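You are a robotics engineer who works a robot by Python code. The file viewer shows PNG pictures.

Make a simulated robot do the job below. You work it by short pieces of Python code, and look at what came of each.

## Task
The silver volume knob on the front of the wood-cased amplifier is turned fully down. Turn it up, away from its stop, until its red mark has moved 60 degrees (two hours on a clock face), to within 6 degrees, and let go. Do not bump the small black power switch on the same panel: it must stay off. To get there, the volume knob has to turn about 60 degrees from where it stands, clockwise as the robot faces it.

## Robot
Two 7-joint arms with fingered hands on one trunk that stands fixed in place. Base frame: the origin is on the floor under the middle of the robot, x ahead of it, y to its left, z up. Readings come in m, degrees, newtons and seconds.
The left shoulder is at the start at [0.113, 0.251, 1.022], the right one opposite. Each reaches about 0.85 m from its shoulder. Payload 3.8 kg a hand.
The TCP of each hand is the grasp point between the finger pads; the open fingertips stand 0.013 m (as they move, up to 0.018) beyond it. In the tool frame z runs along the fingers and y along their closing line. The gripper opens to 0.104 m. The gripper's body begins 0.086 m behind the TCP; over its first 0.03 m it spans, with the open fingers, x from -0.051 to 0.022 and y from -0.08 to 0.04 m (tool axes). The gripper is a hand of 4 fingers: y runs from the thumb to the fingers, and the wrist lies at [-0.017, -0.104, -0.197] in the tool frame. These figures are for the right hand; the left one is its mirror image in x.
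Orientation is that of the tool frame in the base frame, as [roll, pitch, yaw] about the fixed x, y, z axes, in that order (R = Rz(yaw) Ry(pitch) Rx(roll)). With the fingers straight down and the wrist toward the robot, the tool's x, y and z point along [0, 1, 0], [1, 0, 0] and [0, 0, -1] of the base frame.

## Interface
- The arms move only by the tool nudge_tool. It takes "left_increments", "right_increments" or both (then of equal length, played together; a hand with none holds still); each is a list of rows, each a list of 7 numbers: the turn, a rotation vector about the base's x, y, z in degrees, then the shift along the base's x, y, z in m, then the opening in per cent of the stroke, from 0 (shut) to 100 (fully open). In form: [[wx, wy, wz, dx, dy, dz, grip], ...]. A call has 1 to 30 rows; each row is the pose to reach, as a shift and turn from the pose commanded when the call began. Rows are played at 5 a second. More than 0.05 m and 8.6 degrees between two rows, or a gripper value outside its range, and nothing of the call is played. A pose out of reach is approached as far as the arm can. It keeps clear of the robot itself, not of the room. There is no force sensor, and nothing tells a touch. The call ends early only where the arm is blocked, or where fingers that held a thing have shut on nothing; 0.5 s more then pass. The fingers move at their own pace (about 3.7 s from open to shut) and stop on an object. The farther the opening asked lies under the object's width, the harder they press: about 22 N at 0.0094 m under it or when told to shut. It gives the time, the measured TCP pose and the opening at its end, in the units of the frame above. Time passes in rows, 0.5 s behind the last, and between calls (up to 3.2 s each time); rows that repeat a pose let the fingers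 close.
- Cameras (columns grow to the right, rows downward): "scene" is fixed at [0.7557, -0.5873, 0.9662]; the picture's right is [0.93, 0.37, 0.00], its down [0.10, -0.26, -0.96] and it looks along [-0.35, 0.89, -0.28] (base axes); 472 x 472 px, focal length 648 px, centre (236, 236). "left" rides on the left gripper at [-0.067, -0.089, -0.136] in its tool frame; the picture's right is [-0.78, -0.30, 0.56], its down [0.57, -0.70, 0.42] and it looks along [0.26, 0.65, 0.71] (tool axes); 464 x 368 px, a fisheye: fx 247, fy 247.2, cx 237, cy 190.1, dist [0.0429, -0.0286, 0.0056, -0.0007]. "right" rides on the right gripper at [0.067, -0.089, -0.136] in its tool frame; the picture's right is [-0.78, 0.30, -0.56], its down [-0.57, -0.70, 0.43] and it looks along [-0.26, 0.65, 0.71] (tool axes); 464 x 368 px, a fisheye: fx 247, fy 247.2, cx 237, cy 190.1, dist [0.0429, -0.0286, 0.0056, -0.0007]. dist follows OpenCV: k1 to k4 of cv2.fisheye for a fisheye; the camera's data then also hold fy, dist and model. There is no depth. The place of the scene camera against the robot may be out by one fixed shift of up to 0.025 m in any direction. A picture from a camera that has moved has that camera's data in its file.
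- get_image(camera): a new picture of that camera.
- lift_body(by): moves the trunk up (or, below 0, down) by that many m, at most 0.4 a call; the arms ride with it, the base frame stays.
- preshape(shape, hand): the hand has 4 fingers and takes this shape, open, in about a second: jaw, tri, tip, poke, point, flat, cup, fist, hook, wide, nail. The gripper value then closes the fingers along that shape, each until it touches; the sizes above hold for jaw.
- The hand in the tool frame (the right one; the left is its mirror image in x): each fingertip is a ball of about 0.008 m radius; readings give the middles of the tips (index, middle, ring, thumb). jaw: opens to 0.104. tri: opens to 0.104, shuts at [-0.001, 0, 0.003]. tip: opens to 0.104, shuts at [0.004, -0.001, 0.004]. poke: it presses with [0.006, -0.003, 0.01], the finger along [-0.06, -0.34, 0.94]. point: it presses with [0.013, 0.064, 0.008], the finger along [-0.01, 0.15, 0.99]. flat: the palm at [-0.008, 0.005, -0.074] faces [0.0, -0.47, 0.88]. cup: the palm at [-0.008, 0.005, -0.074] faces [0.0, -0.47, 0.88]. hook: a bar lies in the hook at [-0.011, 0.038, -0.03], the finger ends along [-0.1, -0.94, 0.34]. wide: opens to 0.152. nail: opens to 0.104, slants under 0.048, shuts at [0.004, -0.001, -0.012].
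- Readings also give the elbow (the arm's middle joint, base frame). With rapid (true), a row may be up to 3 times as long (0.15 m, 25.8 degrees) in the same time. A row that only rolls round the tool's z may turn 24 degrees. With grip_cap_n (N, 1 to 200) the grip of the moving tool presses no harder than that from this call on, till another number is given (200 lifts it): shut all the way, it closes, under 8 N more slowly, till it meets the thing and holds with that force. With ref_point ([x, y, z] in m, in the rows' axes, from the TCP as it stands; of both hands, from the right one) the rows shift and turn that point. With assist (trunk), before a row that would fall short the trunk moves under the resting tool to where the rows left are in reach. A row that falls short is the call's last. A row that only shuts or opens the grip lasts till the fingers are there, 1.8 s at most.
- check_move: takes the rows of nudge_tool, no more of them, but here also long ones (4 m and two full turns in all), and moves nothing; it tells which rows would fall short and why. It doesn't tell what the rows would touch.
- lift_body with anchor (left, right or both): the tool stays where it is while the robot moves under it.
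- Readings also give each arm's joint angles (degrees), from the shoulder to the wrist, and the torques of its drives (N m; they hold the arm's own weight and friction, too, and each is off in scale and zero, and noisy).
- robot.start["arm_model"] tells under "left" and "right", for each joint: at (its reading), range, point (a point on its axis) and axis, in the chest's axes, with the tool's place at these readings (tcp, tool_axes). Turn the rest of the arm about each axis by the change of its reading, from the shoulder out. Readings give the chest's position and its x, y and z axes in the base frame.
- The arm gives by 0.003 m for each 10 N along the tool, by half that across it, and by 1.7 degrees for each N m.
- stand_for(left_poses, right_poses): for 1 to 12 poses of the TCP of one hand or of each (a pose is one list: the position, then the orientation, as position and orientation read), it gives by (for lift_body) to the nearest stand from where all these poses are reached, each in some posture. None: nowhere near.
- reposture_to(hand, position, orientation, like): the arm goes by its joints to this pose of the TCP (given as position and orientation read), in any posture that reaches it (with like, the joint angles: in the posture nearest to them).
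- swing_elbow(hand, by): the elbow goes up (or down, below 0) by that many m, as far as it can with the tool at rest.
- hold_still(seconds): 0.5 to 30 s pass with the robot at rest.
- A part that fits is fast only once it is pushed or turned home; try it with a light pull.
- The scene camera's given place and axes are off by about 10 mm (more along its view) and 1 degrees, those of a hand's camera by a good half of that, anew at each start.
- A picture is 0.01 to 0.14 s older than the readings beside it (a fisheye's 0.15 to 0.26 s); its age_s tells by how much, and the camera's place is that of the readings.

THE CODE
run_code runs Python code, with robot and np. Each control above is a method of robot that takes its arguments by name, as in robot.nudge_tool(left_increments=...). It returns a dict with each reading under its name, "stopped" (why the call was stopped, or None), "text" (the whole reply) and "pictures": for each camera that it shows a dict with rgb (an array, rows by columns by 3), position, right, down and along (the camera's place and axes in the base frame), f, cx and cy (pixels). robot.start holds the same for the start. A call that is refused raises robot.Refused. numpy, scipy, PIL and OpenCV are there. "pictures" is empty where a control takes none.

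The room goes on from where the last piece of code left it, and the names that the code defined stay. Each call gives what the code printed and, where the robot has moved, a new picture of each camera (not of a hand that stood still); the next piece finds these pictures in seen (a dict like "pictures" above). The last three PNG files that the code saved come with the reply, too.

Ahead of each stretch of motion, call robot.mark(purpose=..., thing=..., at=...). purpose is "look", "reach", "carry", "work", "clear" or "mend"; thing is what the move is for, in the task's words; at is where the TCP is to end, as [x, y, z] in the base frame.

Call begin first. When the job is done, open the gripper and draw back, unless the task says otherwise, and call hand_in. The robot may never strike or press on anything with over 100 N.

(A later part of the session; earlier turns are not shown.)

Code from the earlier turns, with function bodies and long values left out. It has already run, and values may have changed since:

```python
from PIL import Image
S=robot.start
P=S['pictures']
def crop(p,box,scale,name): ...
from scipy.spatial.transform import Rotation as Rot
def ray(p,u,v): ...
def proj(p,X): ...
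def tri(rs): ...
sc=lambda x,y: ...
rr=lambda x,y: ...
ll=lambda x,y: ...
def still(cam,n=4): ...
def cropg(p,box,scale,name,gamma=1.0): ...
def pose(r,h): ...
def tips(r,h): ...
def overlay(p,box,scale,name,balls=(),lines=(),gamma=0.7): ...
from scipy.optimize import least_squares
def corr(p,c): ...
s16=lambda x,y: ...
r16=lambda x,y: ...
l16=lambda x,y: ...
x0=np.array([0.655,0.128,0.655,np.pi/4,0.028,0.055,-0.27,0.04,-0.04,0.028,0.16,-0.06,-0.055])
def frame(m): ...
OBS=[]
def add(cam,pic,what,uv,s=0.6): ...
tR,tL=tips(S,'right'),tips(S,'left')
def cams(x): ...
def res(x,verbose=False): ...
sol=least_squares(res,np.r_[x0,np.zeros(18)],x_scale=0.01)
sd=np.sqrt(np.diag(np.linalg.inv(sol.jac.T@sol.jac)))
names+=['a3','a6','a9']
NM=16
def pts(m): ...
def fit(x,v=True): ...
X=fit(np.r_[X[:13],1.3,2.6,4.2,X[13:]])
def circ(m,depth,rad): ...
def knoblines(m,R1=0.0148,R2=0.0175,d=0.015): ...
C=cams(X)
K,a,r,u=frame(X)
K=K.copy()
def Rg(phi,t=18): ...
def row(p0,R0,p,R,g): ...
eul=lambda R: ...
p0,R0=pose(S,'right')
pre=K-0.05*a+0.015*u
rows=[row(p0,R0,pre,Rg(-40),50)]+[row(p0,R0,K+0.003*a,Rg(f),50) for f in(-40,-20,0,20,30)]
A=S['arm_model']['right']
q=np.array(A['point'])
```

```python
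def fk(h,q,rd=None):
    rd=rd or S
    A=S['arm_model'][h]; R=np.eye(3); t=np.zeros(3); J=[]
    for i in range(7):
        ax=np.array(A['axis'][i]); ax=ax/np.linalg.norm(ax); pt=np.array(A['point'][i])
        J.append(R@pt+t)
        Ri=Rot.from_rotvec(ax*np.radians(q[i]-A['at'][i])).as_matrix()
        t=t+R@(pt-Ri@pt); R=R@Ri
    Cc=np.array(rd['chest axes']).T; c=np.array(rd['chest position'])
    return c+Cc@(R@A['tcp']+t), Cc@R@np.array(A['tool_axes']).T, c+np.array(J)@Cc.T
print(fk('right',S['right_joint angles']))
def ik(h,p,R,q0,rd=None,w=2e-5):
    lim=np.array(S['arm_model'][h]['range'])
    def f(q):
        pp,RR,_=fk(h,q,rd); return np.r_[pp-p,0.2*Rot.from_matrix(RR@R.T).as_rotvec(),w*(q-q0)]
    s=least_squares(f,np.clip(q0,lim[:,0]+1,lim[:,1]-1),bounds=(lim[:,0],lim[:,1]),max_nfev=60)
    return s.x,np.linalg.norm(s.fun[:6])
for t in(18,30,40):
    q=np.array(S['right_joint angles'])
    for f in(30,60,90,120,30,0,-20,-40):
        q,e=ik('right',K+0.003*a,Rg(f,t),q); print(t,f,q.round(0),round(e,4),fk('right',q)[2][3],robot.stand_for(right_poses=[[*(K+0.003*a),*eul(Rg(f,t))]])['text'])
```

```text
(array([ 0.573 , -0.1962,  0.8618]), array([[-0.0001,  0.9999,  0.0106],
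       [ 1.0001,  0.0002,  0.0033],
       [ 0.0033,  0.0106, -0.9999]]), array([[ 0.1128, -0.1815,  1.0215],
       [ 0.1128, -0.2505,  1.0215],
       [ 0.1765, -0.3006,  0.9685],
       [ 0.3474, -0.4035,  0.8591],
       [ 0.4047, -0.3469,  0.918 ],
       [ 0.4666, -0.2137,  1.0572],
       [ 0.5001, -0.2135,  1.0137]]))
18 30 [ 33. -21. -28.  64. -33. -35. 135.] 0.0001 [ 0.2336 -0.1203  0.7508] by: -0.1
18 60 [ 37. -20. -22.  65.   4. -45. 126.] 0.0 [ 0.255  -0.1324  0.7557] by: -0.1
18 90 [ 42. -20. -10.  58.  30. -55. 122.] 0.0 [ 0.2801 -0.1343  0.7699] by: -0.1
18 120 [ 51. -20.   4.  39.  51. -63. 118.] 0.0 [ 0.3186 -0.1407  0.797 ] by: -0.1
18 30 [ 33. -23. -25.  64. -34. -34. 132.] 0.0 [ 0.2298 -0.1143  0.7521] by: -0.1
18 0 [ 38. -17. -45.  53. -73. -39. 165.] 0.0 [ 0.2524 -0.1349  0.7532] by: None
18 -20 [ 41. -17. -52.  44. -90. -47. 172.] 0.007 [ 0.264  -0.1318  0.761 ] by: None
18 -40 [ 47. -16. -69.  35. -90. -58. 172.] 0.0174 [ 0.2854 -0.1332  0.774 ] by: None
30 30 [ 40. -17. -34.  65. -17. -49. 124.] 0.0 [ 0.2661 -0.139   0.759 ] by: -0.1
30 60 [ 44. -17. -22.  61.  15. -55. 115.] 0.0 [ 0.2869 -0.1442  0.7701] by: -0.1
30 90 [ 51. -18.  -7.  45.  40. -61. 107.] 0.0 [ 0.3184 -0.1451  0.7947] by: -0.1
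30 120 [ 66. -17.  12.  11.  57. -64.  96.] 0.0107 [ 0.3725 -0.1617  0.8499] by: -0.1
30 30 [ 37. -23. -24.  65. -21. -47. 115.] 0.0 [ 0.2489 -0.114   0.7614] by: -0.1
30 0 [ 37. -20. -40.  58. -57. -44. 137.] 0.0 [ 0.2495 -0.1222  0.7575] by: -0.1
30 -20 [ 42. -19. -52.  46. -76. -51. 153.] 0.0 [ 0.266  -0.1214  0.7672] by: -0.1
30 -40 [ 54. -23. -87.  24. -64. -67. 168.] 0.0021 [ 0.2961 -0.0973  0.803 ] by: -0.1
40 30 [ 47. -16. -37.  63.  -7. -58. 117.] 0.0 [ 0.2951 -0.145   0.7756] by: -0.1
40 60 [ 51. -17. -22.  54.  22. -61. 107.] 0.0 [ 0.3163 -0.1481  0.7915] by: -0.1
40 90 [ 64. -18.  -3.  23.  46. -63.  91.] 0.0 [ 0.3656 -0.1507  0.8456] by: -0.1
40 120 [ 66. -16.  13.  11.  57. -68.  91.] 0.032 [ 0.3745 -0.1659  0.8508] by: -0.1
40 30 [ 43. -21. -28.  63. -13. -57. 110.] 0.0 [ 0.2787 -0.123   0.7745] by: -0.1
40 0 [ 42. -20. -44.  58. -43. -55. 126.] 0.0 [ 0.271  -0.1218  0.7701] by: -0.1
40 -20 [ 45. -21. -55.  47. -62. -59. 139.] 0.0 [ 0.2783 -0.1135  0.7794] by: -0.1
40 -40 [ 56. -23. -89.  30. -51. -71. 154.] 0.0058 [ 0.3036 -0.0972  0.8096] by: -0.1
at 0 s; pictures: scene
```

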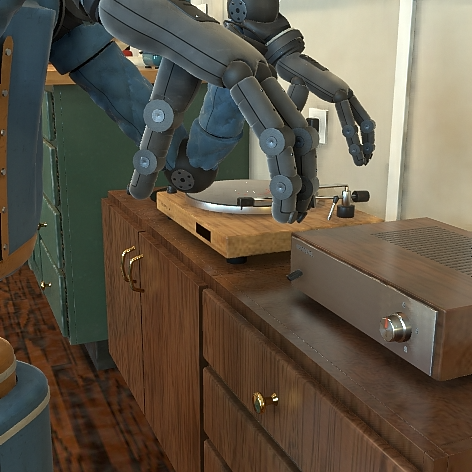

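```python
pl0,Rl0=pose(S,'left')
for t in(0,15,30):
    q=np.array(S['left_joint angles'])
    for f in(-90,-60,-30,0,30,60):
        q,e=ik('left',K+0.003*a,Rg(f,t),q); print(t,f,q.round(0),round(e,4),fk('left',q)[2][[3,5]].ravel(),robot.stand_for(left_poses=[[*(K+0.003*a),*eul(Rg(f,t))]])['text'])
for t,f0 in((0,-30),(15,-50),(15,-40),(15,-30),(25,-40)):
    rows=[row(pl0,Rl0,K-0.07*a+0.06*u,Rg(f0,t+20),50),row(pl0,Rl0,pre,Rg(f0,t),50)]+[row(pl0,Rl0,K+0.003*a,Rg(f0+f,t),50) for f in(0,20,40,60,70)]
    print('L',t,f0,robot.check_move(left_increments=rows)['text'].split('\n')[0])
for t,f0 in((25,-10),(30,-20),(30,0),(40,-10)):
    rows=[row(p0,R0,pre,Rg(f0,t),50)]+[row(p0,R0,K+0.003*a,Rg(f0+f,t),50) for f in(0,20,40,60,70)]
    print('R',t,f0,robot.check_move(right_increments=rows)['text'].split('\n')[0])
```

```text
0 -90 [  49.  -19.  -29.   11. -122.  -97.  131.] 0.0372 [0.3027 0.1343 0.7867 0.4785 0.0265 0.57  ] by: -0.1
0 -60 [  48.  -16.  -35.   11. -126.  -89.  107.] 0.0043 [0.3007 0.1439 0.7805 0.4743 0.0454 0.5578] by: -0.1
0 -30 [  52.  -19.  -35.    2. -127.  -81.   86.] 0.0309 [0.3145 0.1323 0.7978 0.4763 0.0481 0.5607] by: -0.1
solution.py:74: UserWarning: Gimbal lock detected. Setting third angle to zero since it is not possible to uniquely determine all angles.
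0 0 [  54.  -21.  -30.    2. -123.  -69.   54.] 0.0623 [0.3214 0.1226 0.8097 0.4887 0.0256 0.5816] by: -0.1
0 30 [ 60. -23. -87.   4. -40. -61.  11.] 0.0765 [ 0.3178  0.0976  0.8233  0.5174 -0.0097  0.6281] by: -0.1
0 60 [ 67. -23. -88.  10.  -6. -67. -37.] 0.064 [ 0.3405  0.0976  0.8498  0.553  -0.0386  0.6894] by: -0.1
15 -90 [ 49. -13. -65.  11. -95. -96. 140.] 0.0167 [0.2989 0.1517 0.7759 0.4712 0.059  0.5497] by: -0.1
15 -60 [ 43.   6. -69.  51. -92. -80.  96.] 0.0 [0.278  0.2576 0.7432 0.4549 0.0818 0.5781] by: -0.1
15 -30 [ 44.  16. -70.  74. -71. -66.  54.] 0.0 [0.2767 0.3134 0.7495 0.4452 0.0915 0.6409] by: -0.1
15 0 [ 50.  18. -73.  84. -41. -67.  14.] 0.0 [0.3037 0.3239 0.7705 0.459  0.0776 0.7021] by: 0.0
15 30 [ 57.  13. -74.  80. -17. -78. -18.] 0.0 [0.3376 0.2953 0.7929 0.4926 0.044  0.7453] by: -0.1
15 60 [ 64.   2. -74.  63.  -3. -88. -44.] 0.0 [ 0.3633  0.236   0.817   0.5369 -0.0005  0.7589] by: -0.1
30 -90 [ 51.  -8. -96.  12. -73. -96. 151.] 0.0018 [0.2985 0.1767 0.7669 0.4684 0.1009 0.5327] by: -0.1
30 -60 [  60.   18. -104.   67.  -63.  -86.  105.] 0.0 [0.334  0.3242 0.7968 0.4437 0.1265 0.601 ] by: -0.1
30 -30 [  71.   25. -108.   86.  -39.  -75.   72.] 0.0 [0.3614 0.3595 0.845  0.4458 0.1244 0.6805] by: 0.0
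30 0 [  81.   22. -109.   90.   -6.  -73.   41.] 0.0 [0.3933 0.3443 0.8898 0.4758 0.0943 0.7478] by: 0.0
30 30 [  86.   12. -107.   78.   23.  -76.    9.] 0.0 [0.4142 0.2919 0.9109 0.5255 0.0445 0.7849] by: -0.1
30 60 [  84.   -4. -105.   49.   40.  -84.  -24.] 0.0 [ 0.4096  0.2012  0.9022  0.5816 -0.0118  0.7818] by: -0.1
L 0 -30 every row is in reach
L 15 -50 every row is in reach
L 15 -40 every row is in reach
L 15 -30 every row is in reach
L 25 -40 every row is in reach
R 25 -10 every row is in reach
R 30 -20 every row is in reach
R 30 0 every row is in reach
R 40 -10 every row is in reach
at 0 s; pictures: scene
```

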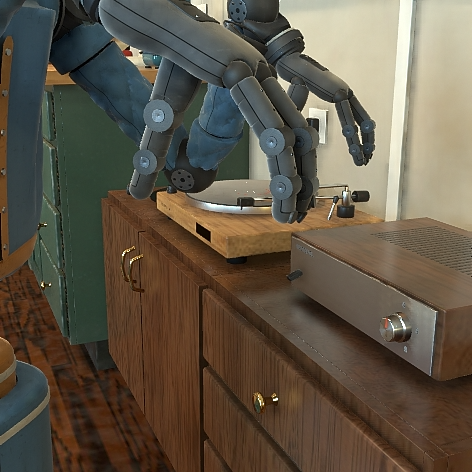

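```python
C=cams(X)
kf=lambda p:(np.atleast_2d(p)-K)@np.c_[a,r,u]
print('switch',kf(tri([ray(corr(P['scene'],C['scene']),*sc(82,390)),ray(corr(P['left'],C['left']),*ll(308,955))])[0]))
dk=tri([ray(corr(P['scene'],C['scene']),259,402),ray(corr(P['left'],C['left']),*ll(712,715))]); print('drawer knob',kf(dk[0]),dk[1])
TILT=10; PH0=-30
Rpre=Rg(PH0,TILT); ppre=K-0.045*a+0.003*u
def path(pa,Ra,pb,Rb,c1,c2,n):
    out=[]; w=Rot.from_matrix(Rb@Ra.T).as_rotvec()
    for i in range(1,n+1):
        s=i/n; s=s*s*(3-2*s)
        p=(1-s)**3*pa+3*s*(1-s)**2*c1+3*s*s*(1-s)*c2+s**3*pb
        out.append((p,Rot.from_rotvec(w*s).as_matrix()@Ra,s))
    return out
PT=path(pl0,Rl0,ppre,Rpre,pl0+(ppre-pl0)/3-0.015*a,ppre+(pl0-ppre)/4-0.03*a,22)
q=np.array(S['left_joint angles'])
box=np.array([[x,y,z] for x in(-.025,.051) for y in(-.069,.075) for z in(-.05,.012)])
for p,R,s in PT[1::2]:
    q,e=ik('left',p,R,q); J=fk('left',q)[2]; b=kf(p+box@R.T)
    print(round(s,2),q.round(0),'tcp',kf(p)[0].round(3),'amax %.3f umin %.3f'%(b[:,0].max(),b[:,2].min()),'cam',kf(p+R@[-.067,-.089,-.136])[0].round(3),'el',kf(J[3])[0].round(2),'wr',kf(J[5])[0].round(2))
rows=[row(pl0,Rl0,p,R,100-50*s) for p,R,s in PT]
print(np.linalg.norm(rows[-1][:3])); print(robot.check_move(left_increments=rows)['text'])
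```

```text
switch [[ 0.0015 -0.2494 -0.015 ]]
drawer knob [[-0.107  -0.1234 -0.1372]] [0.0003, 0.0003]
0.02 [  42.   24.   -9.  130.   23. -113.   22.] tcp [ 0.006 -0.18   0.179] amax 0.095 umin 0.165 cam [-0.109 -0.196  0.312] el [-0.1  -0.45  0.14] wr [-0.06 -0.27  0.37]
0.09 [  40.   24.  -14.  131.   17. -109.   22.] tcp [-0.001 -0.168  0.167] amax 0.089 umin 0.148 cam [-0.126 -0.185  0.289] el [-0.11 -0.45  0.13] wr [-0.08 -0.25  0.36]
0.18 [  38.   25.  -23.  132.    6. -103.   22.] tcp [-0.01  -0.15   0.149] amax 0.078 umin 0.122 cam [-0.151 -0.169  0.253] el [-0.12 -0.46  0.13] wr [-0.12 -0.24  0.33]
0.3 [ 36.  24. -33. 130.  -8. -96.  23.] tcp [-0.021 -0.126  0.126] amax 0.063 umin 0.090 cam [-0.176 -0.149  0.206] el [-0.13 -0.46  0.12] wr [-0.15 -0.21  0.28]
0.43 [ 35.  23. -44. 125. -23. -89.  25.] tcp [-0.032 -0.1    0.101] amax 0.045 umin 0.056 cam [-0.199 -0.128  0.15 ] el [-0.14 -0.46  0.11] wr [-0.19 -0.19  0.23]
0.57 [ 35.  21. -53. 116. -38. -82.  29.] tcp [-0.041 -0.073  0.075] amax 0.026 umin 0.023 cam [-0.213 -0.107  0.092] el [-0.15 -0.45  0.1 ] wr [-0.22 -0.17  0.18]
0.7 [ 36.  19. -60. 105. -51. -78.  34.] tcp [-0.047 -0.049  0.051] amax 0.008 umin -0.006 cam [-0.218 -0.089  0.036] el [-0.16 -0.44  0.1 ] wr [-0.23 -0.15  0.12]
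0.82 [ 38.  16. -66.  94. -61. -75.  40.] tcp [-0.049 -0.028  0.03 ] amax -0.007 umin -0.028 cam [-0.213 -0.074 -0.011] el [-0.16 -0.42  0.1 ] wr [-0.24 -0.13  0.07]
0.91 [ 40.  14. -70.  83. -69. -74.  45.] tcp [-0.048 -0.013  0.015] amax -0.017 umin -0.043 cam [-0.204 -0.064 -0.048] el [-0.17 -0.4   0.1 ] wr [-0.24 -0.12  0.03]
0.98 [ 41.  12. -73.  76. -74. -74.  49.] tcp [-0.046 -0.003  0.006] amax -0.023 umin -0.052 cam [-0.195 -0.058 -0.07 ] el [-0.17 -0.39  0.1 ] wr [-0.24 -0.12  0.  ]
1.0 [ 42.  11. -73.  73. -76. -74.  51.] tcp [-0.045 -0.     0.003] amax -0.024 umin -0.055 cam [-0.191 -0.056 -0.078] el [-0.17 -0.39  0.1 ] wr [-0.24 -0.12 -0.01]
83.40223359555763
every row is in reach
left fingertips at the last pose, as now bent (base frame): [[0.67, 0.061, 0.658], [0.666, 0.071, 0.678], [0.658, 0.08, 0.699], [0.593, 0.138, 0.609]]
at 0 s; pictures: scene
```

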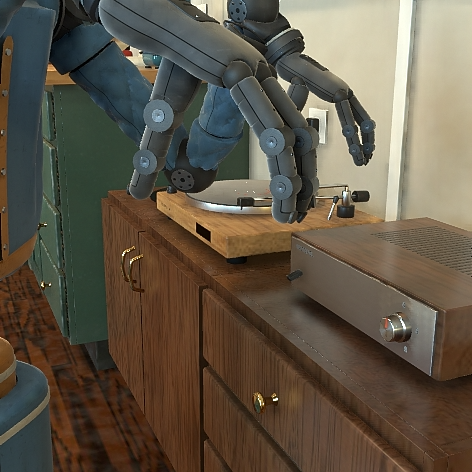

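```python
robot.mark(purpose="reach",thing="silver volume knob",at=ppre.tolist())
r1=robot.preshape(shape='tri',hand='left')
print(r1['left_fingertips'],r1['left_position'],r1['left_orientation'])
PT=path(pl0,Rl0,ppre,Rpre,pl0+(ppre-pl0)/3-0.025*a,ppre+(pl0-ppre)/4-0.04*a,20)
rows=[row(pl0,Rl0,p,R,100-50*min(1,(i+1)/16)) for i,(p,R,s) in enumerate(PT)]
r2=robot.nudge_tool(left_increments=rows)
print(r2['text'])
pc,Rc=ppre.copy(),Rpre.copy()
p,R=pose(r2,'left'); print(p-pc,Rot.from_matrix(R@Rc.T).as_rotvec(degrees=True)); print(kf(tips(r2,'left')))
```

```text
[[-0.012, 0.0587, 0.0028], [0.0106, 0.0598, 0.0042], [0.0302, -0.0072, -0.0487], [0.0, -0.0603, 0.0007]] [0.5373, 0.269, 0.8185] [-179.9, 0.1, 90.1]
clock: 6.0
left_position: [0.629, 0.1004, 0.6387]
left_orientation: [106.6, -58.6, 115.5]
left_grip_width: 0.0523
left_shape: tri
left_fingertips: [[-0.0107, 0.0343, 0.0037], [0.0111, 0.0342, 0.0048], [0.0298, -0.0068, -0.0538], [-0.0001, -0.0351, 0.0034]]
left_joint angles: [41.9, 11.9, -74.8, 75.5, -75.4, -75.7, 49.1]
left_joint torques: [9.67, -1.27, 4.32, 5.05, -1.17, -0.52, 0.04]
left_elbow: [0.267, 0.2865, 0.7404]
right_position: [0.5819, -0.1907, 0.8559]
right_orientation: [-179.9, 0.4, 89.9]
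right_grip_width: 0.1038
right_shape: jaw
right_fingertips: [[0.0121, 0.0597, 0.0033], [-0.0108, 0.0597, 0.0047], [-0.0348, 0.0588, 0.0005], [-0.0003, -0.0596, 0.001]]
right_joint angles: [64.8, 31.0, -32.4, 121.0, 35.7, -111.1, 45.0]
right_joint torques: [13.24, 2.48, 6.16, 1.02, -0.76, 0.54, 0.0]
right_elbow: [0.3485, -0.4034, 0.8588]
left joints allow a turn about the tool's z of: [160.0, -50.0]
trunk travel left (down, up): [-0.176, 0.58]
chest position: [0.1047, 0.0058, 1.0253]
chest axes: [[0.9657, -0.0015, -0.2595], [0.0, 1.0, -0.0056], [0.2596, 0.0055, 0.9657]]
[-0.0011 -0.0004  0.0007] [ 0.099  -0.0335 -0.0968]
[[-0.0443  0.0348  0.0112]
 [-0.0395  0.0241  0.0296]
 [-0.0939 -0.0258  0.0338]
 [-0.0426 -0.0306 -0.0144]]
at 6 s; pictures: scene, left
```

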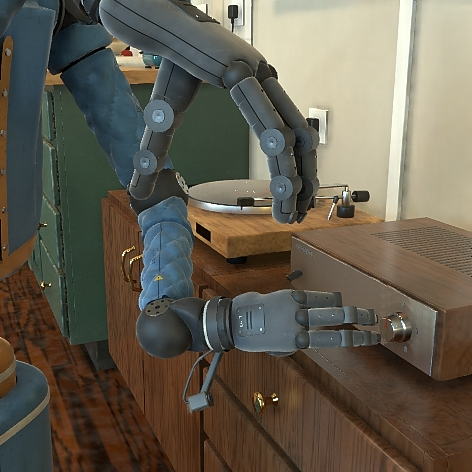

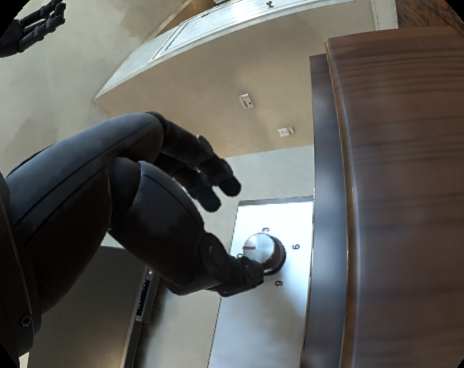

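```python
P2=dict(seen); P2['right']=robot.get_image(camera='right')['pictures']['right']
t2=tips(r2,'left')
overlay(corr(P2['left'],C['left']),(190,160,330,310),7,'a.png',t2,knoblines(X),gamma=0.8)
overlay(corr(P2['scene'],C['scene']),(320,285,430,375),9,'b.png',t2,knoblines(X))
overlay(corr(P2['right'],C['right']),(0,80,100,200),8,'c.png',t2,knoblines(X))
```

```text
at 6 s; pictures: a.png, b.png, c.png
```

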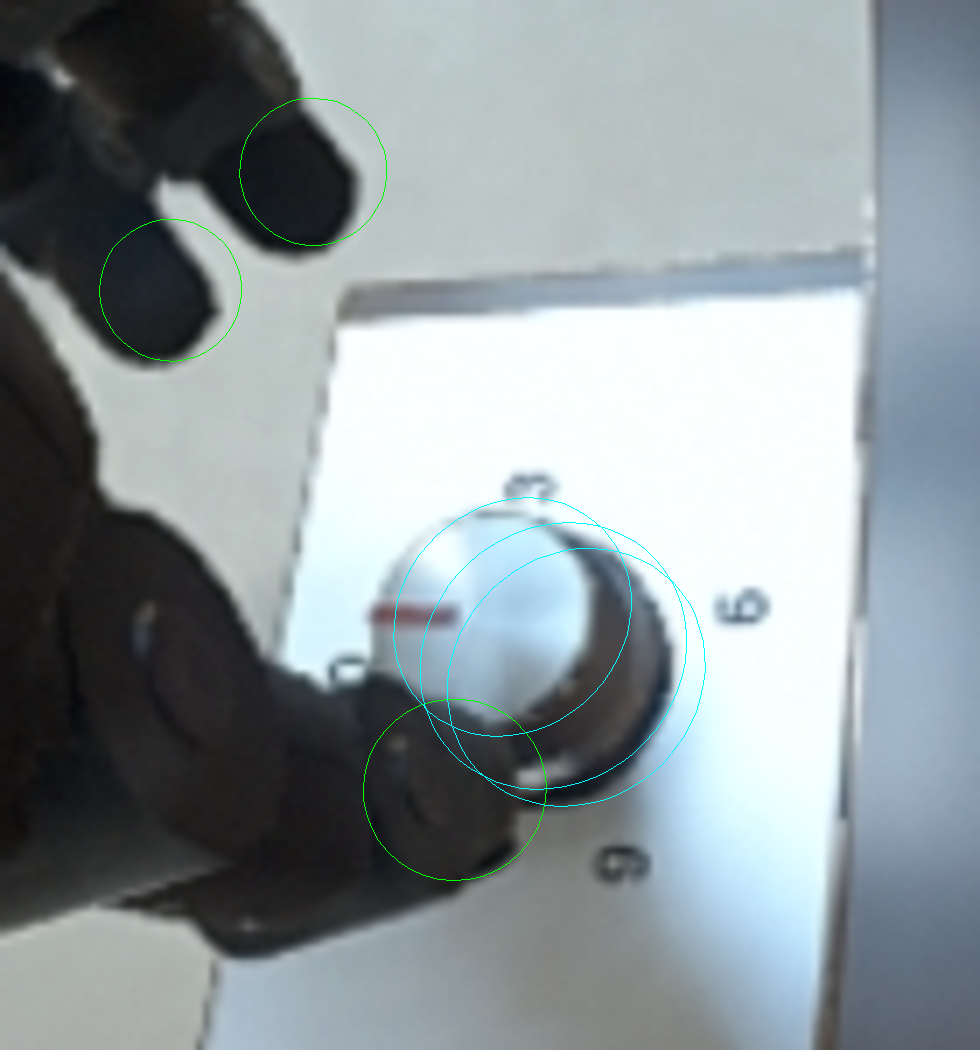

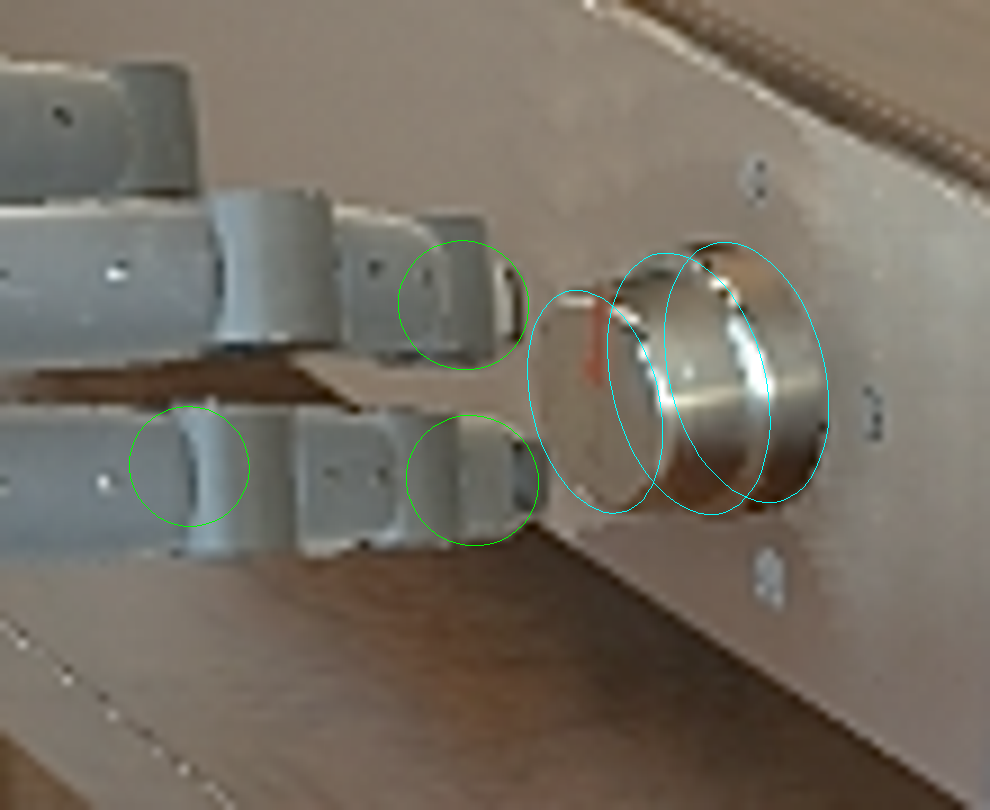

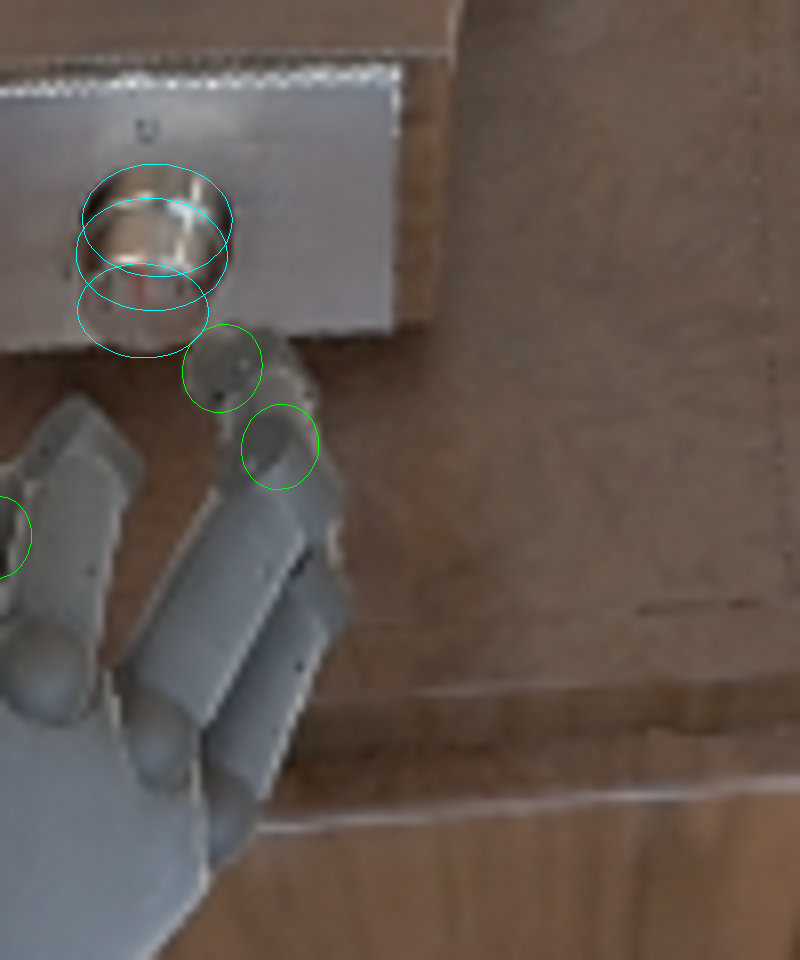

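```python
cropg(P2['left'],(230,220,310,295),12,'d.png',1.0)
```

```text
at 6 s; pictures: d.png
```

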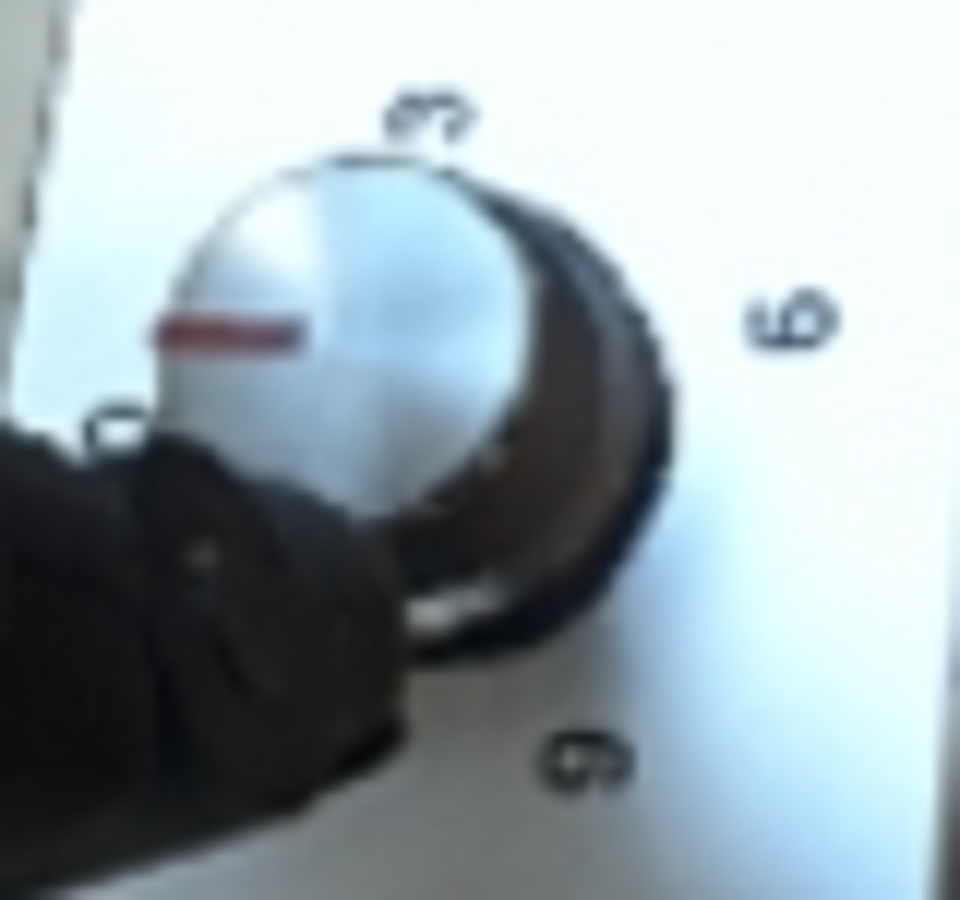

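```python
d12=lambda x,y:(230+x/12,220+y/12); a7=lambda x,y:(190+x/7,160+y/7)
for w,uv in dict(knob=d12(346,342),n3=d12(430,116),n6=d12(792,320),n9=d12(585,762),n0=d12(130,432),TR=a7(337,324),BR=a7(862,288)).items(): add('left',P2['left'],w,uv,0.5)
add('left',P2['left'],t2[0],a7(292,188),1.5); add('left',P2['left'],t2[1],a7(152,300),1.5); add('left',P2['left'],t2[3],a7(435,795),2)
add('scene',P2['scene'],t2[0],(320+475/9,285+475/9),1); add('scene',P2['scene'],t2[1],(320+465/9,285+300/9),1)
add('right',P2['right'],t2[1],(228/8,80+362/8),1.5)
X=fit(X); C=cams(X)
overlay(corr(P2['left'],C['left']),(190,160,330,310),7,'a.png',t2,knoblines(X,0.0143),gamma=0.8)
```

```text
scene knob [-0.  -0.4]
scene n0 [0.4 0.3]
scene n3 [ 0.4 -0.3]
scene n6 [0.6 0.1]
scene TR [-0.9 -0.4]
scene BR [-0.6 -0.1]
scene TL [-0.2 -0.3]
scene BL [-0.7 -0.8]
right knob [ 0.2 -0.4]
right n0 [0.1 0.1]
right n3 [-0.2 -0.1]
right TR [-0.2  0.1]
right BR [0.  0.2]
right cab [ 0.1 -0.1]
left knob [-0.   0.7]
left n3 [-0.4  0.2]
left n9 [-0.6  0.2]
left TR [ 0.6 -0.4]
left BR [-0.3 -0.2]
left TL [0.3 0. ]
left BL [-0.1 -0.1]
left cab [0.1 0.1]
scene [ 0.522  -0.1902  0.8558] [-0.2 -0.3]
scene [ 0.6403 -0.2249  0.8563] [-0.3 -0.4]
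scene [0.5959 0.257  0.8157] [1.4 0.9]
right [ 0.6413 -0.178   0.8532] [-0.4 -0.4]
right [ 0.6413 -0.2009  0.852 ] [-0.6 -0.1]
right [ 0.6403 -0.2249  0.8563] [-0.   1.8]
right [ 0.522  -0.1902  0.8558] [ 0.9 -0.9]
left [0.5959 0.257  0.8157] [-2.   1.8]
left [0.597  0.2796 0.8143] [-0.3  1.8]
left [0.4769 0.2688 0.8178] [-4.1  1.9]
left knob [-0.3 -0.1]
left n3 [0.2 0.1]
left n6 [0.2 0.1]
left n9 [ 0.  -0.1]
left n0 [-0. -0.]
left TR [ 0.2 -0.4]
left BR [ 0.1 -0.2]
left [0.6551 0.0766 0.6461] [ 1.1 -0.7]
left [0.651  0.0876 0.6645] [0.9 0.1]
left [0.6102 0.1241 0.6206] [0.2 1. ]
scene [0.6551 0.0766 0.6461] [0.4 1.6]
scene [0.651  0.0876 0.6645] [0.6 1.5]
right [0.651  0.0876 0.6645] [-0.5  0.7]
[('Kx', 0.6612, 0.0007), ('Ky', 0.1314, 0.0006), ('Kz', 0.6366, 0.0005), ('psi', 0.7854, 0.0039), ('L', 0.0239, 0.0005), ('pr', 0.0546, 0.0004), ('pl', -0.2814, 0.001), ('pt', 0.0399, 0.0005), ('pb', -0.0392, 0.0005), ('Rl', 0.0272, 0.0002), ('cr', 0.1641, 0.0016), ('ca', -0.061, 0.0015), ('cz', -0.0566, 0.0024), ('a3', 1.3788, 0.0164), ('a6', 2.7832, 0.0188), ('a9', 4.2065, 0.0189)]
[ 45.0014  79.0012 159.464  241.0156]
{'scene': (array([-0.0028,  0.0199, -0.0026]), array([ 0.8547,  0.1193, -0.1694])), 'right': (array([-0.0001, -0.0002,  0.0126]), array([ 0.0774, -0.1133,  0.0189])), 'left': (array([0.002 , 0.0091, 0.0069]), array([-0.1807, -0.0775,  0.6266]))}
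at 6 s; pictures: a.png
```

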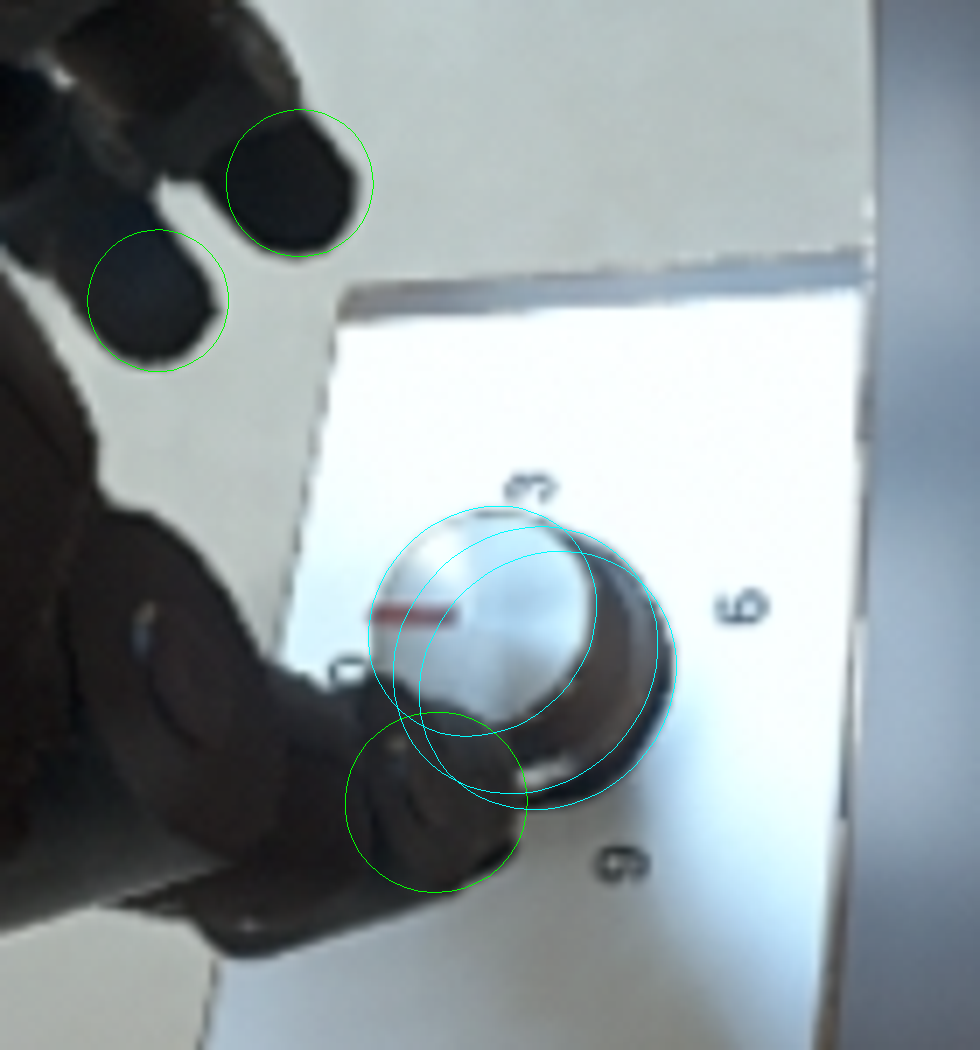

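```python
K,a,r,u=frame(X); K=K.copy()
def onplane(p,uv,depth=0):
    o,d=ray(p,*uv); t=((K+a*depth-o)@a)/(d@a); return kf(o+t*d)[0,1:]
def markangle(pic,cam,thr=0.12):
    p=corr(pic,C[cam]); c=proj(p,K)[0]; im=p['rgb'].astype(float); Q=[];W=[]
    for v in range(int(c[1])-35,int(c[1])+35):
        for uu in range(max(0,int(c[0])-35),int(c[0])+35):
            R_,G_,B_=im[v,uu]; w=(R_-max(G_,B_))/(R_+G_+B_+30)*3
            if w>thr:
                q=onplane(p,(uu+.5,v+.5))
                if np.linalg.norm(q)<0.017: Q.append(q);W.append(w-thr)
    Q=np.array(Q);W=np.array(W); m=W@Q/W.sum(); ev,V=np.linalg.eigh(((Q-m).T*W)@(Q-m)); d=V[:,1]*np.sign(V[:,1]@m)
    return len(Q),m,np.degrees(np.arctan2(*m)),np.degrees(np.arctan2(*d))
print('start mark',markangle(P2['left'],'left'),markangle(P['scene'],'scene',0.3))
G=np.array([0,-0.001,0.004]); Kg=K+0.0065*a-0.0004*u
Rgr=Rg(PH0,TILT); pg=Kg-Rgr@G
pm,Rm=pose(r2,'left')
PT=path(pm,Rc,pg,Rgr,pm+(pg-pm)/3,pg-0.015*a,7)
rows=[row(pm,Rc,p,R,50-6*s) for p,R,s in PT]
robot.mark(purpose="reach",thing="silver volume knob",at=pg.tolist())
rows+= [rows[-1][:6]+[0]]
r3=robot.nudge_tool(left_increments=rows,grip_cap_n=14)
print(r3['text']); p,R=pose(r3,'left'); print(p-pg,Rot.from_matrix(R@Rgr.T).as_rotvec(degrees=True)); t3=tips(r3,'left'); print(kf(t3),np.linalg.norm(kf(t3)[:,1:],axis=1))
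```

```text
start mark (10, array([0.0002, 0.0113]), np.float64(1.2468925430162714), np.float64(1.4902060501692824)) (46, array([0.0007, 0.0071]), np.float64(5.393511937742441), np.float64(-29.757159815282645))
clock: 9.6
left_position: [0.6628, 0.1336, 0.6373]
left_orientation: [106.6, -58.6, 115.4]
left_grip_width: 0.0212
left_shape: tri
left_fingertips: [[-0.0077, 0.0179, 0.0041], [0.0113, 0.0174, 0.0041], [0.0297, -0.0072, -0.06], [-0.0003, -0.0208, 0.003]]
left_joint angles: [44.4, 14.4, -73.0, 72.5, -74.3, -71.4, 53.0]
left_joint torques: [11.26, -0.6, 4.97, 4.5, -1.11, -0.63, 0.05]
left_elbow: [0.28, 0.3031, 0.7521]
right_position: [0.5819, -0.1906, 0.856]
right_orientation: [-179.9, 0.4, 89.9]
right_grip_width: 0.1038
right_shape: jaw
right_fingertips: [[0.0121, 0.0597, 0.0033], [-0.0108, 0.0597, 0.0047], [-0.0348, 0.0588, 0.0005], [-0.0003, -0.0596, 0.001]]
right_joint angles: [64.8, 31.0, -32.4, 121.0, 35.7, -111.1, 45.0]
right_joint torques: [13.32, 2.64, 5.61, 0.82, -0.71, 0.61, -0.01]
right_elbow: [0.3485, -0.4034, 0.8588]
left joints allow a turn about the tool's z of: [160.0, -40.0]
trunk travel left (down, up): [-0.176, 0.58]
chest position: [0.1048, 0.0059, 1.0252]
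chest axes: [[0.9657, -0.0015, -0.2597], [0.0, 1.0, -0.0057], [0.2597, 0.0055, 0.9657]]
[-0.0006  0.0007 -0.    ] [ 0.099  -0.0335 -0.2951]
[[ 0.0052  0.0193  0.0024]
 [ 0.0086  0.0095  0.0184]
 [-0.0512 -0.0267  0.0314]
 [ 0.0056 -0.018  -0.0104]] [0.0194 0.0207 0.0412 0.0208]
at 10 s; pictures: scene, left
```

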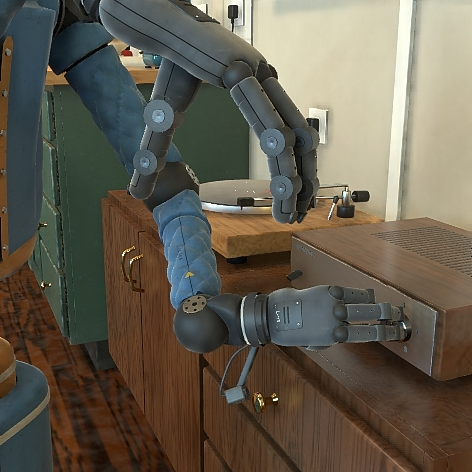

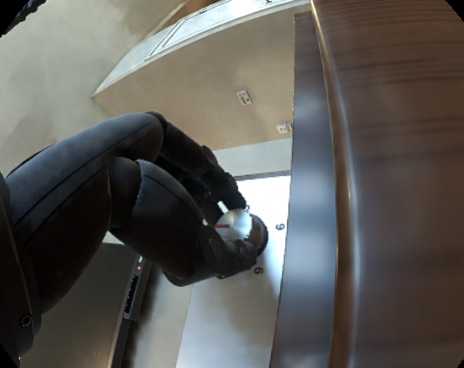

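```python
P3=dict(seen); rr3=robot.get_image(camera='right'); P3['right']=rr3['pictures']['right']
overlay(corr(P3['left'],C['left']),(185,170,305,290),8,'a.png',t3,knoblines(X,0.014),gamma=0.6)
overlay(corr(P3['scene'],C['scene']),(320,275,440,375),8,'b.png',t3,knoblines(X,0.014))
overlay(corr(P3['right'],C['right']),(0,80,100,200),8,'c.png',t3,knoblines(X,0.014))
print(markangle(P3['left'],'left'))
pm,Rm=pose(r3,'left')
def turnrows(deg,n,g=0):
    out=[]
    for i in range(1,n+1):
        s=i/n; s=s*s*(3-2*s); out.append([*(a*deg*s).tolist(),0,0,0,g])
    return out
ref=(K+0.0065*a-pm); print(ref)
T=Rot.from_rotvec(a*np.radians(66)).as_matrix()
print(robot.check_move(left_increments=[row(pm,Rm,K+T@(pm-K),T@Rm,0)])['text'])
```

```text
(49, array([0.0009, 0.0115]), np.float64(4.31067703524656), np.float64(1.793769318300849))
[ 0.003   0.0024 -0.0007]
every row is in reach
left fingertips at the last pose, as now bent (base frame): [[0.673, 0.128, 0.62], [0.682, 0.123, 0.636], [0.638, 0.082, 0.674], [0.654, 0.147, 0.65]]
at 10 s; pictures: scene, a.png, b.png, c.png
```

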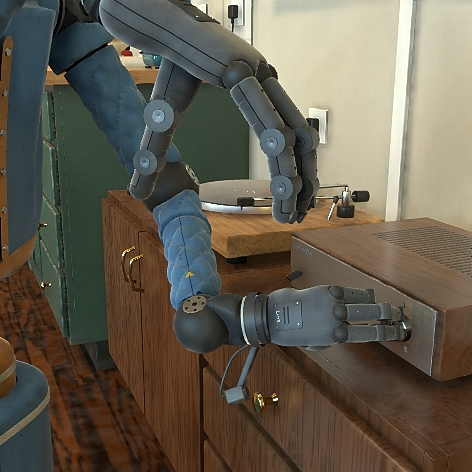

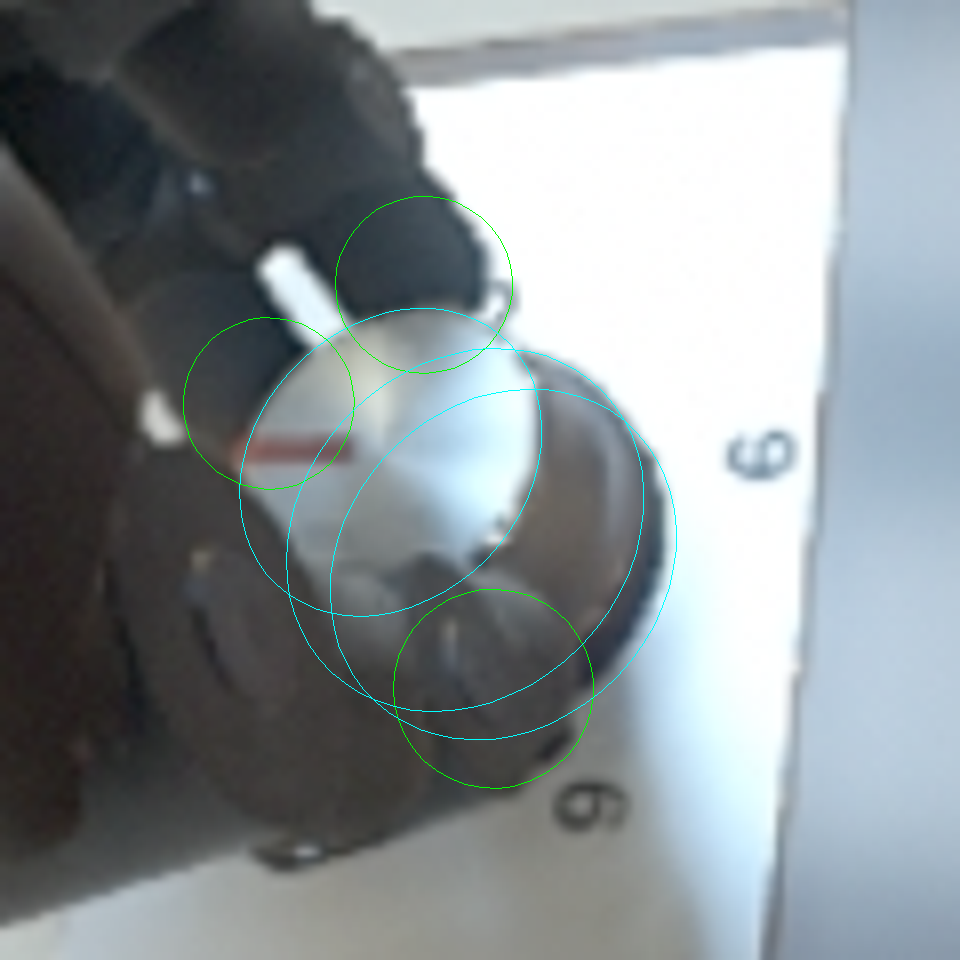

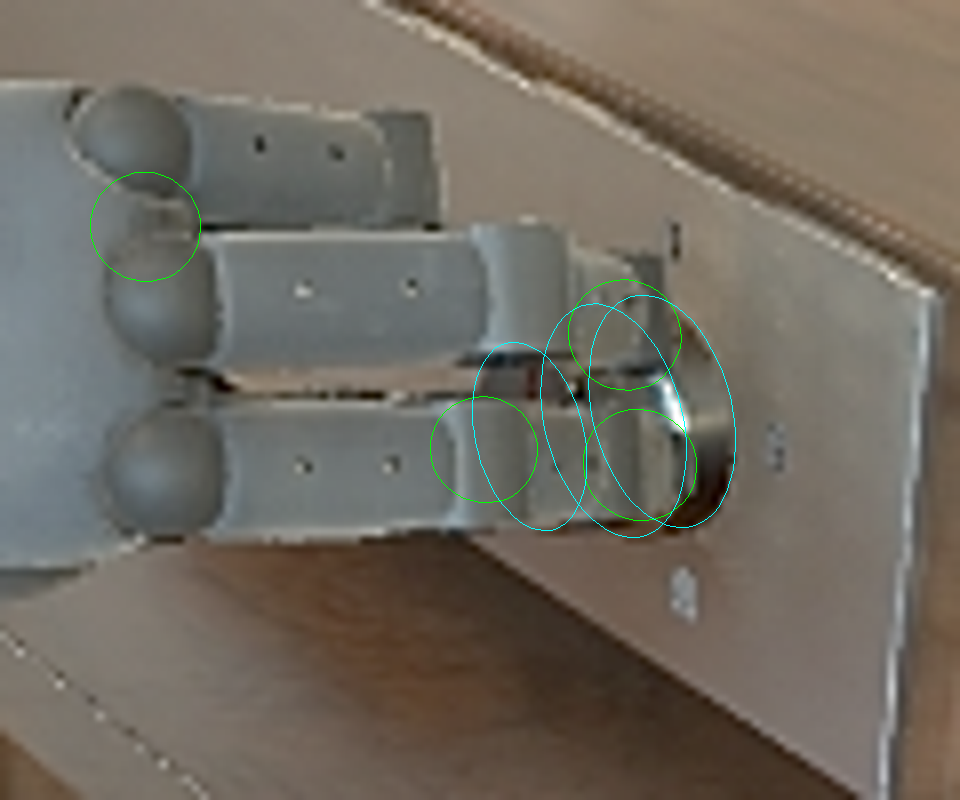

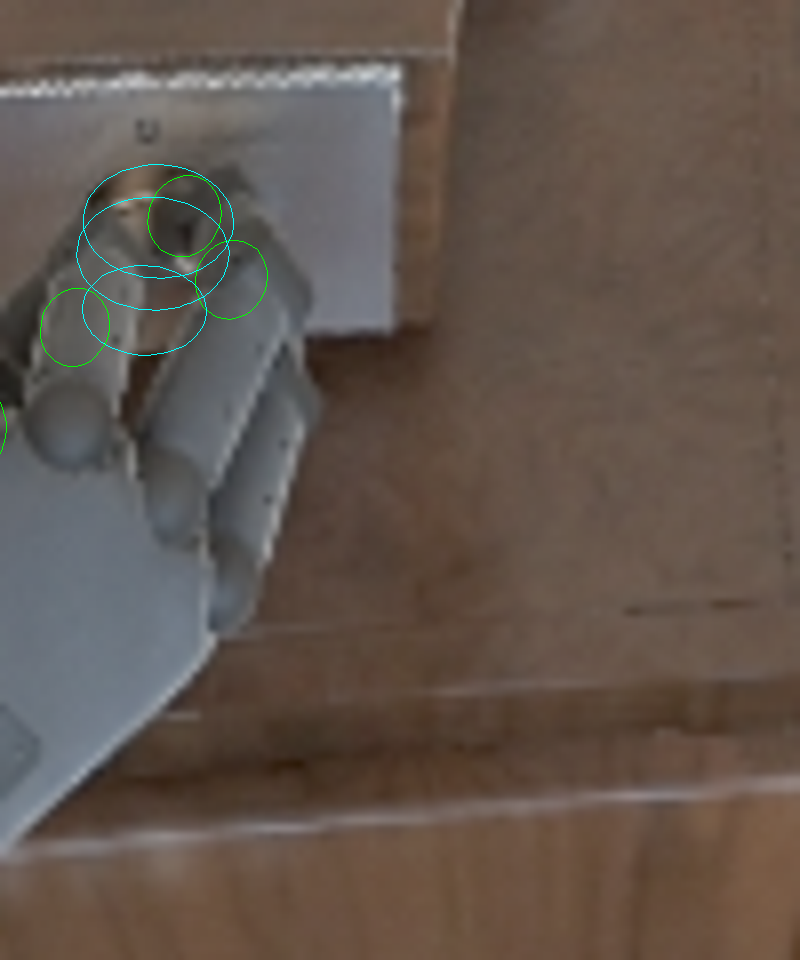

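```python
T=Rot.from_rotvec(a*np.radians(60)).as_matrix()
robot.mark(purpose="work",thing="silver volume knob",at=(K+T@(pm-K)).tolist())
r4=robot.nudge_tool(left_increments=turnrows(60,16),ref_point=(ref+0.0003*r).tolist())
print(r4['text']); p,R=pose(r4,'left'); print(Rot.from_matrix(R@Rm.T).as_rotvec(degrees=True)@np.c_[a,r,u]); t4=tips(r4,'left'); print(kf(t4),np.linalg.norm(kf(t4)[:,1:],axis=1))
P4={c:robot.get_image(camera=c)['pictures'][c] for c in('left',)}
print(markangle(P4['left'],'left'))
overlay(corr(P4['left'],C['left']),(185,170,305,290),8,'a.png',t4,knoblines(X,0.014),gamma=0.6)
```

```text
clock: 13.0
left_position: [0.6634, 0.133, 0.6369]
left_orientation: [-107.0, -58.6, -25.5]
left_grip_width: 0.0207
left_shape: tri
left_fingertips: [[-0.0077, 0.0179, 0.0041], [0.0113, 0.0174, 0.0041], [0.0295, -0.0055, -0.0633], [-0.0003, -0.0208, 0.003]]
left_joint angles: [54.0, 12.9, -72.2, 82.6, -24.7, -77.8, -21.2]
left_joint torques: [13.57, -0.52, 5.71, 3.79, -1.29, -0.52, -0.09]
left_elbow: [0.3219, 0.2949, 0.7834]
right_position: [0.5819, -0.1907, 0.8559]
right_orientation: [-179.9, 0.4, 89.9]
right_grip_width: 0.1038
right_shape: jaw
right_fingertips: [[0.0121, 0.0597, 0.0033], [-0.0108, 0.0597, 0.0047], [-0.0348, 0.0588, 0.0005], [-0.0003, -0.0596, 0.001]]
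right_joint angles: [64.8, 31.0, -32.5, 121.0, 35.6, -111.1, 45.0]
right_joint torques: [13.81, 1.86, 5.86, 0.46, -0.73, 0.6, 0.04]
right_elbow: [0.3467, -0.4029, 0.8594]
left joints allow a turn about the tool's z of: [80.0, -90.0]
trunk travel left (down, up): [-0.176, 0.58]
chest position: [0.1049, 0.0057, 1.0257]
chest axes: [[0.9658, -0.0015, -0.2594], [0.0, 1.0, -0.0056], [0.2594, 0.0054, 0.9658]]
[59.8377  0.0537  0.1276]
[[ 0.0053  0.0118 -0.0158]
 [ 0.0086  0.0207  0.0006]
 [-0.0545  0.0155  0.0378]
 [ 0.0056 -0.018   0.0099]] [0.0198 0.0207 0.0409 0.0205]
(305, array([-0.0066, -0.0034]), np.float64(-117.11908150691715), np.float64(-126.97509683363752))
at 13 s; pictures: scene, left, a.png
```

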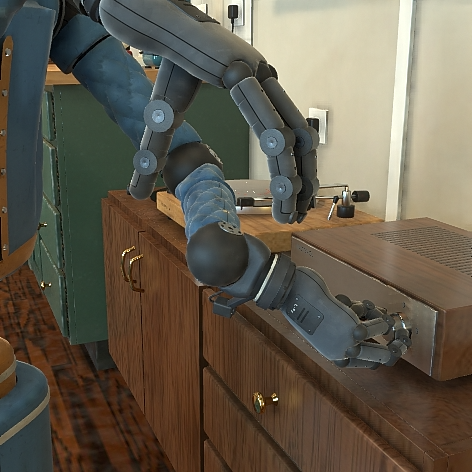

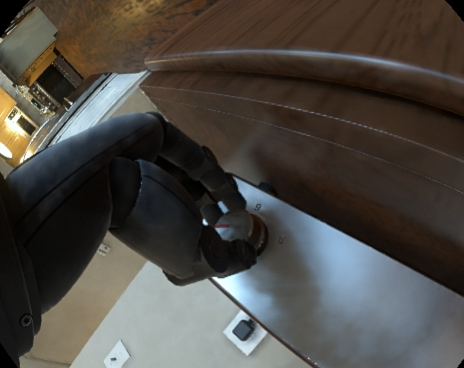

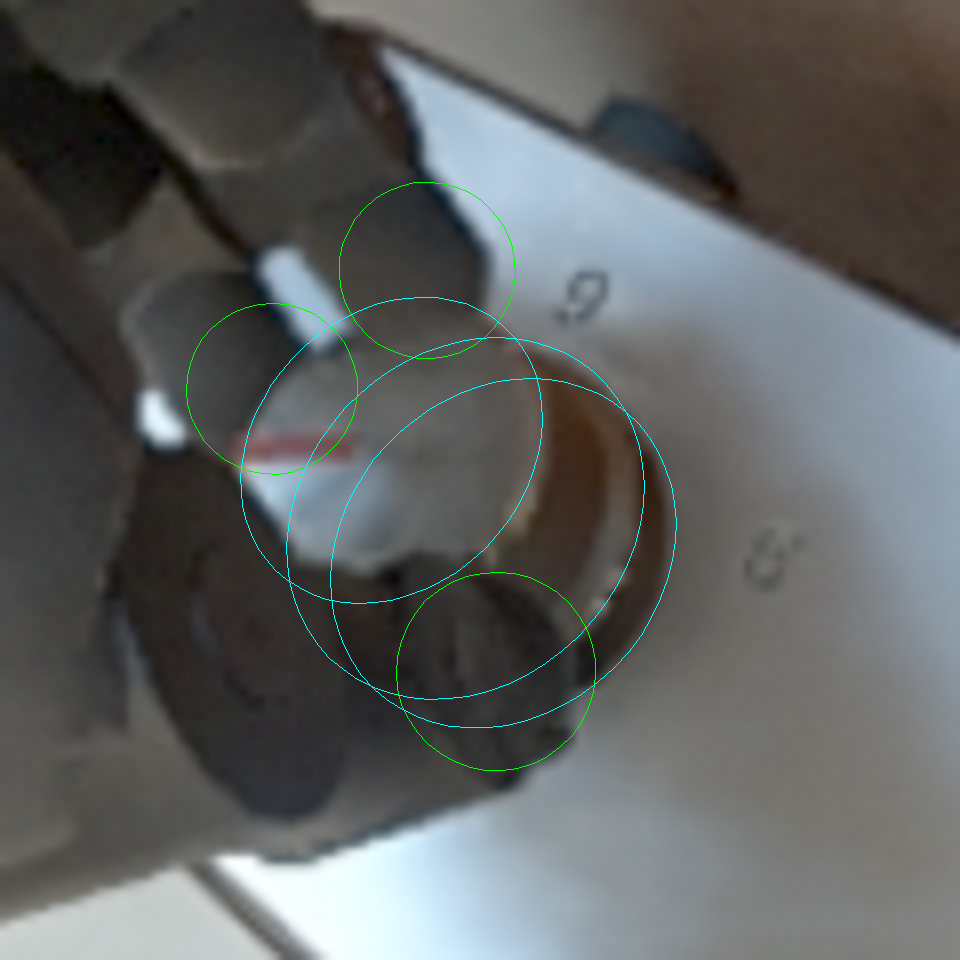

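```python
def mark2(pic,cam,box):
    p=corr(pic,C[cam]); im=p['rgb'].astype(float)[box[1]:box[3],box[0]:box[2]]
    w=(im[...,0]-im[...,1])/(im.sum(2)+30); w=np.clip(w-0.4*w.max(),0,None)
    vs,us=np.nonzero(w); W=w[vs,us]; Q=np.array([onplane(p,(x+box[0]+.5,y+box[1]+.5)) for x,y in zip(us,vs)])
    m=W@Q/W.sum(); ev,V=np.linalg.eigh(((Q-m).T*W)@(Q-m)); d=V[:,1]*np.sign(V[:,1]@m)
    return len(Q),(W@us/W.sum()+box[0]).round(2),(W@vs/W.sum()+box[1]).round(2),'centroid %.1f axis %.1f'%(np.degrees(np.arctan2(*m)),np.degrees(np.arctan2(*d)))
print(mark2(P2['left'],'left',(241,243,258,253)))
print(mark2(P3['left'],'left',(213,221,232,231)))
print(mark2(P4['left'],'left',(213,221,232,231)),mark2(seen['left'],'left',(213,221,232,231)))
i1=cropg(P3['left'],(205,205,260,245),16,'a.png',0.6); i2=cropg(P4['left'],(205,205,260,245),16,'a.png',0.6)
Image.fromarray(np.vstack([np.array(i1),np.array(i2)])).save('a.png')
cropg(seen['scene'],(320,275,440,385),8,'b.png',0.7)
```

```text
(14, np.float64(246.24), np.float64(247.45), 'centroid 1.0 axis 1.6')
(42, np.float64(218.67), np.float64(225.78), 'centroid 4.4 axis 2.2')
(47, np.float64(220.88), np.float64(225.4), 'centroid 59.8 axis 60.3') (45, np.float64(220.87), np.float64(225.4), 'centroid 59.8 axis 60.2')
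at 13 s; pictures: a.png, b.png
```

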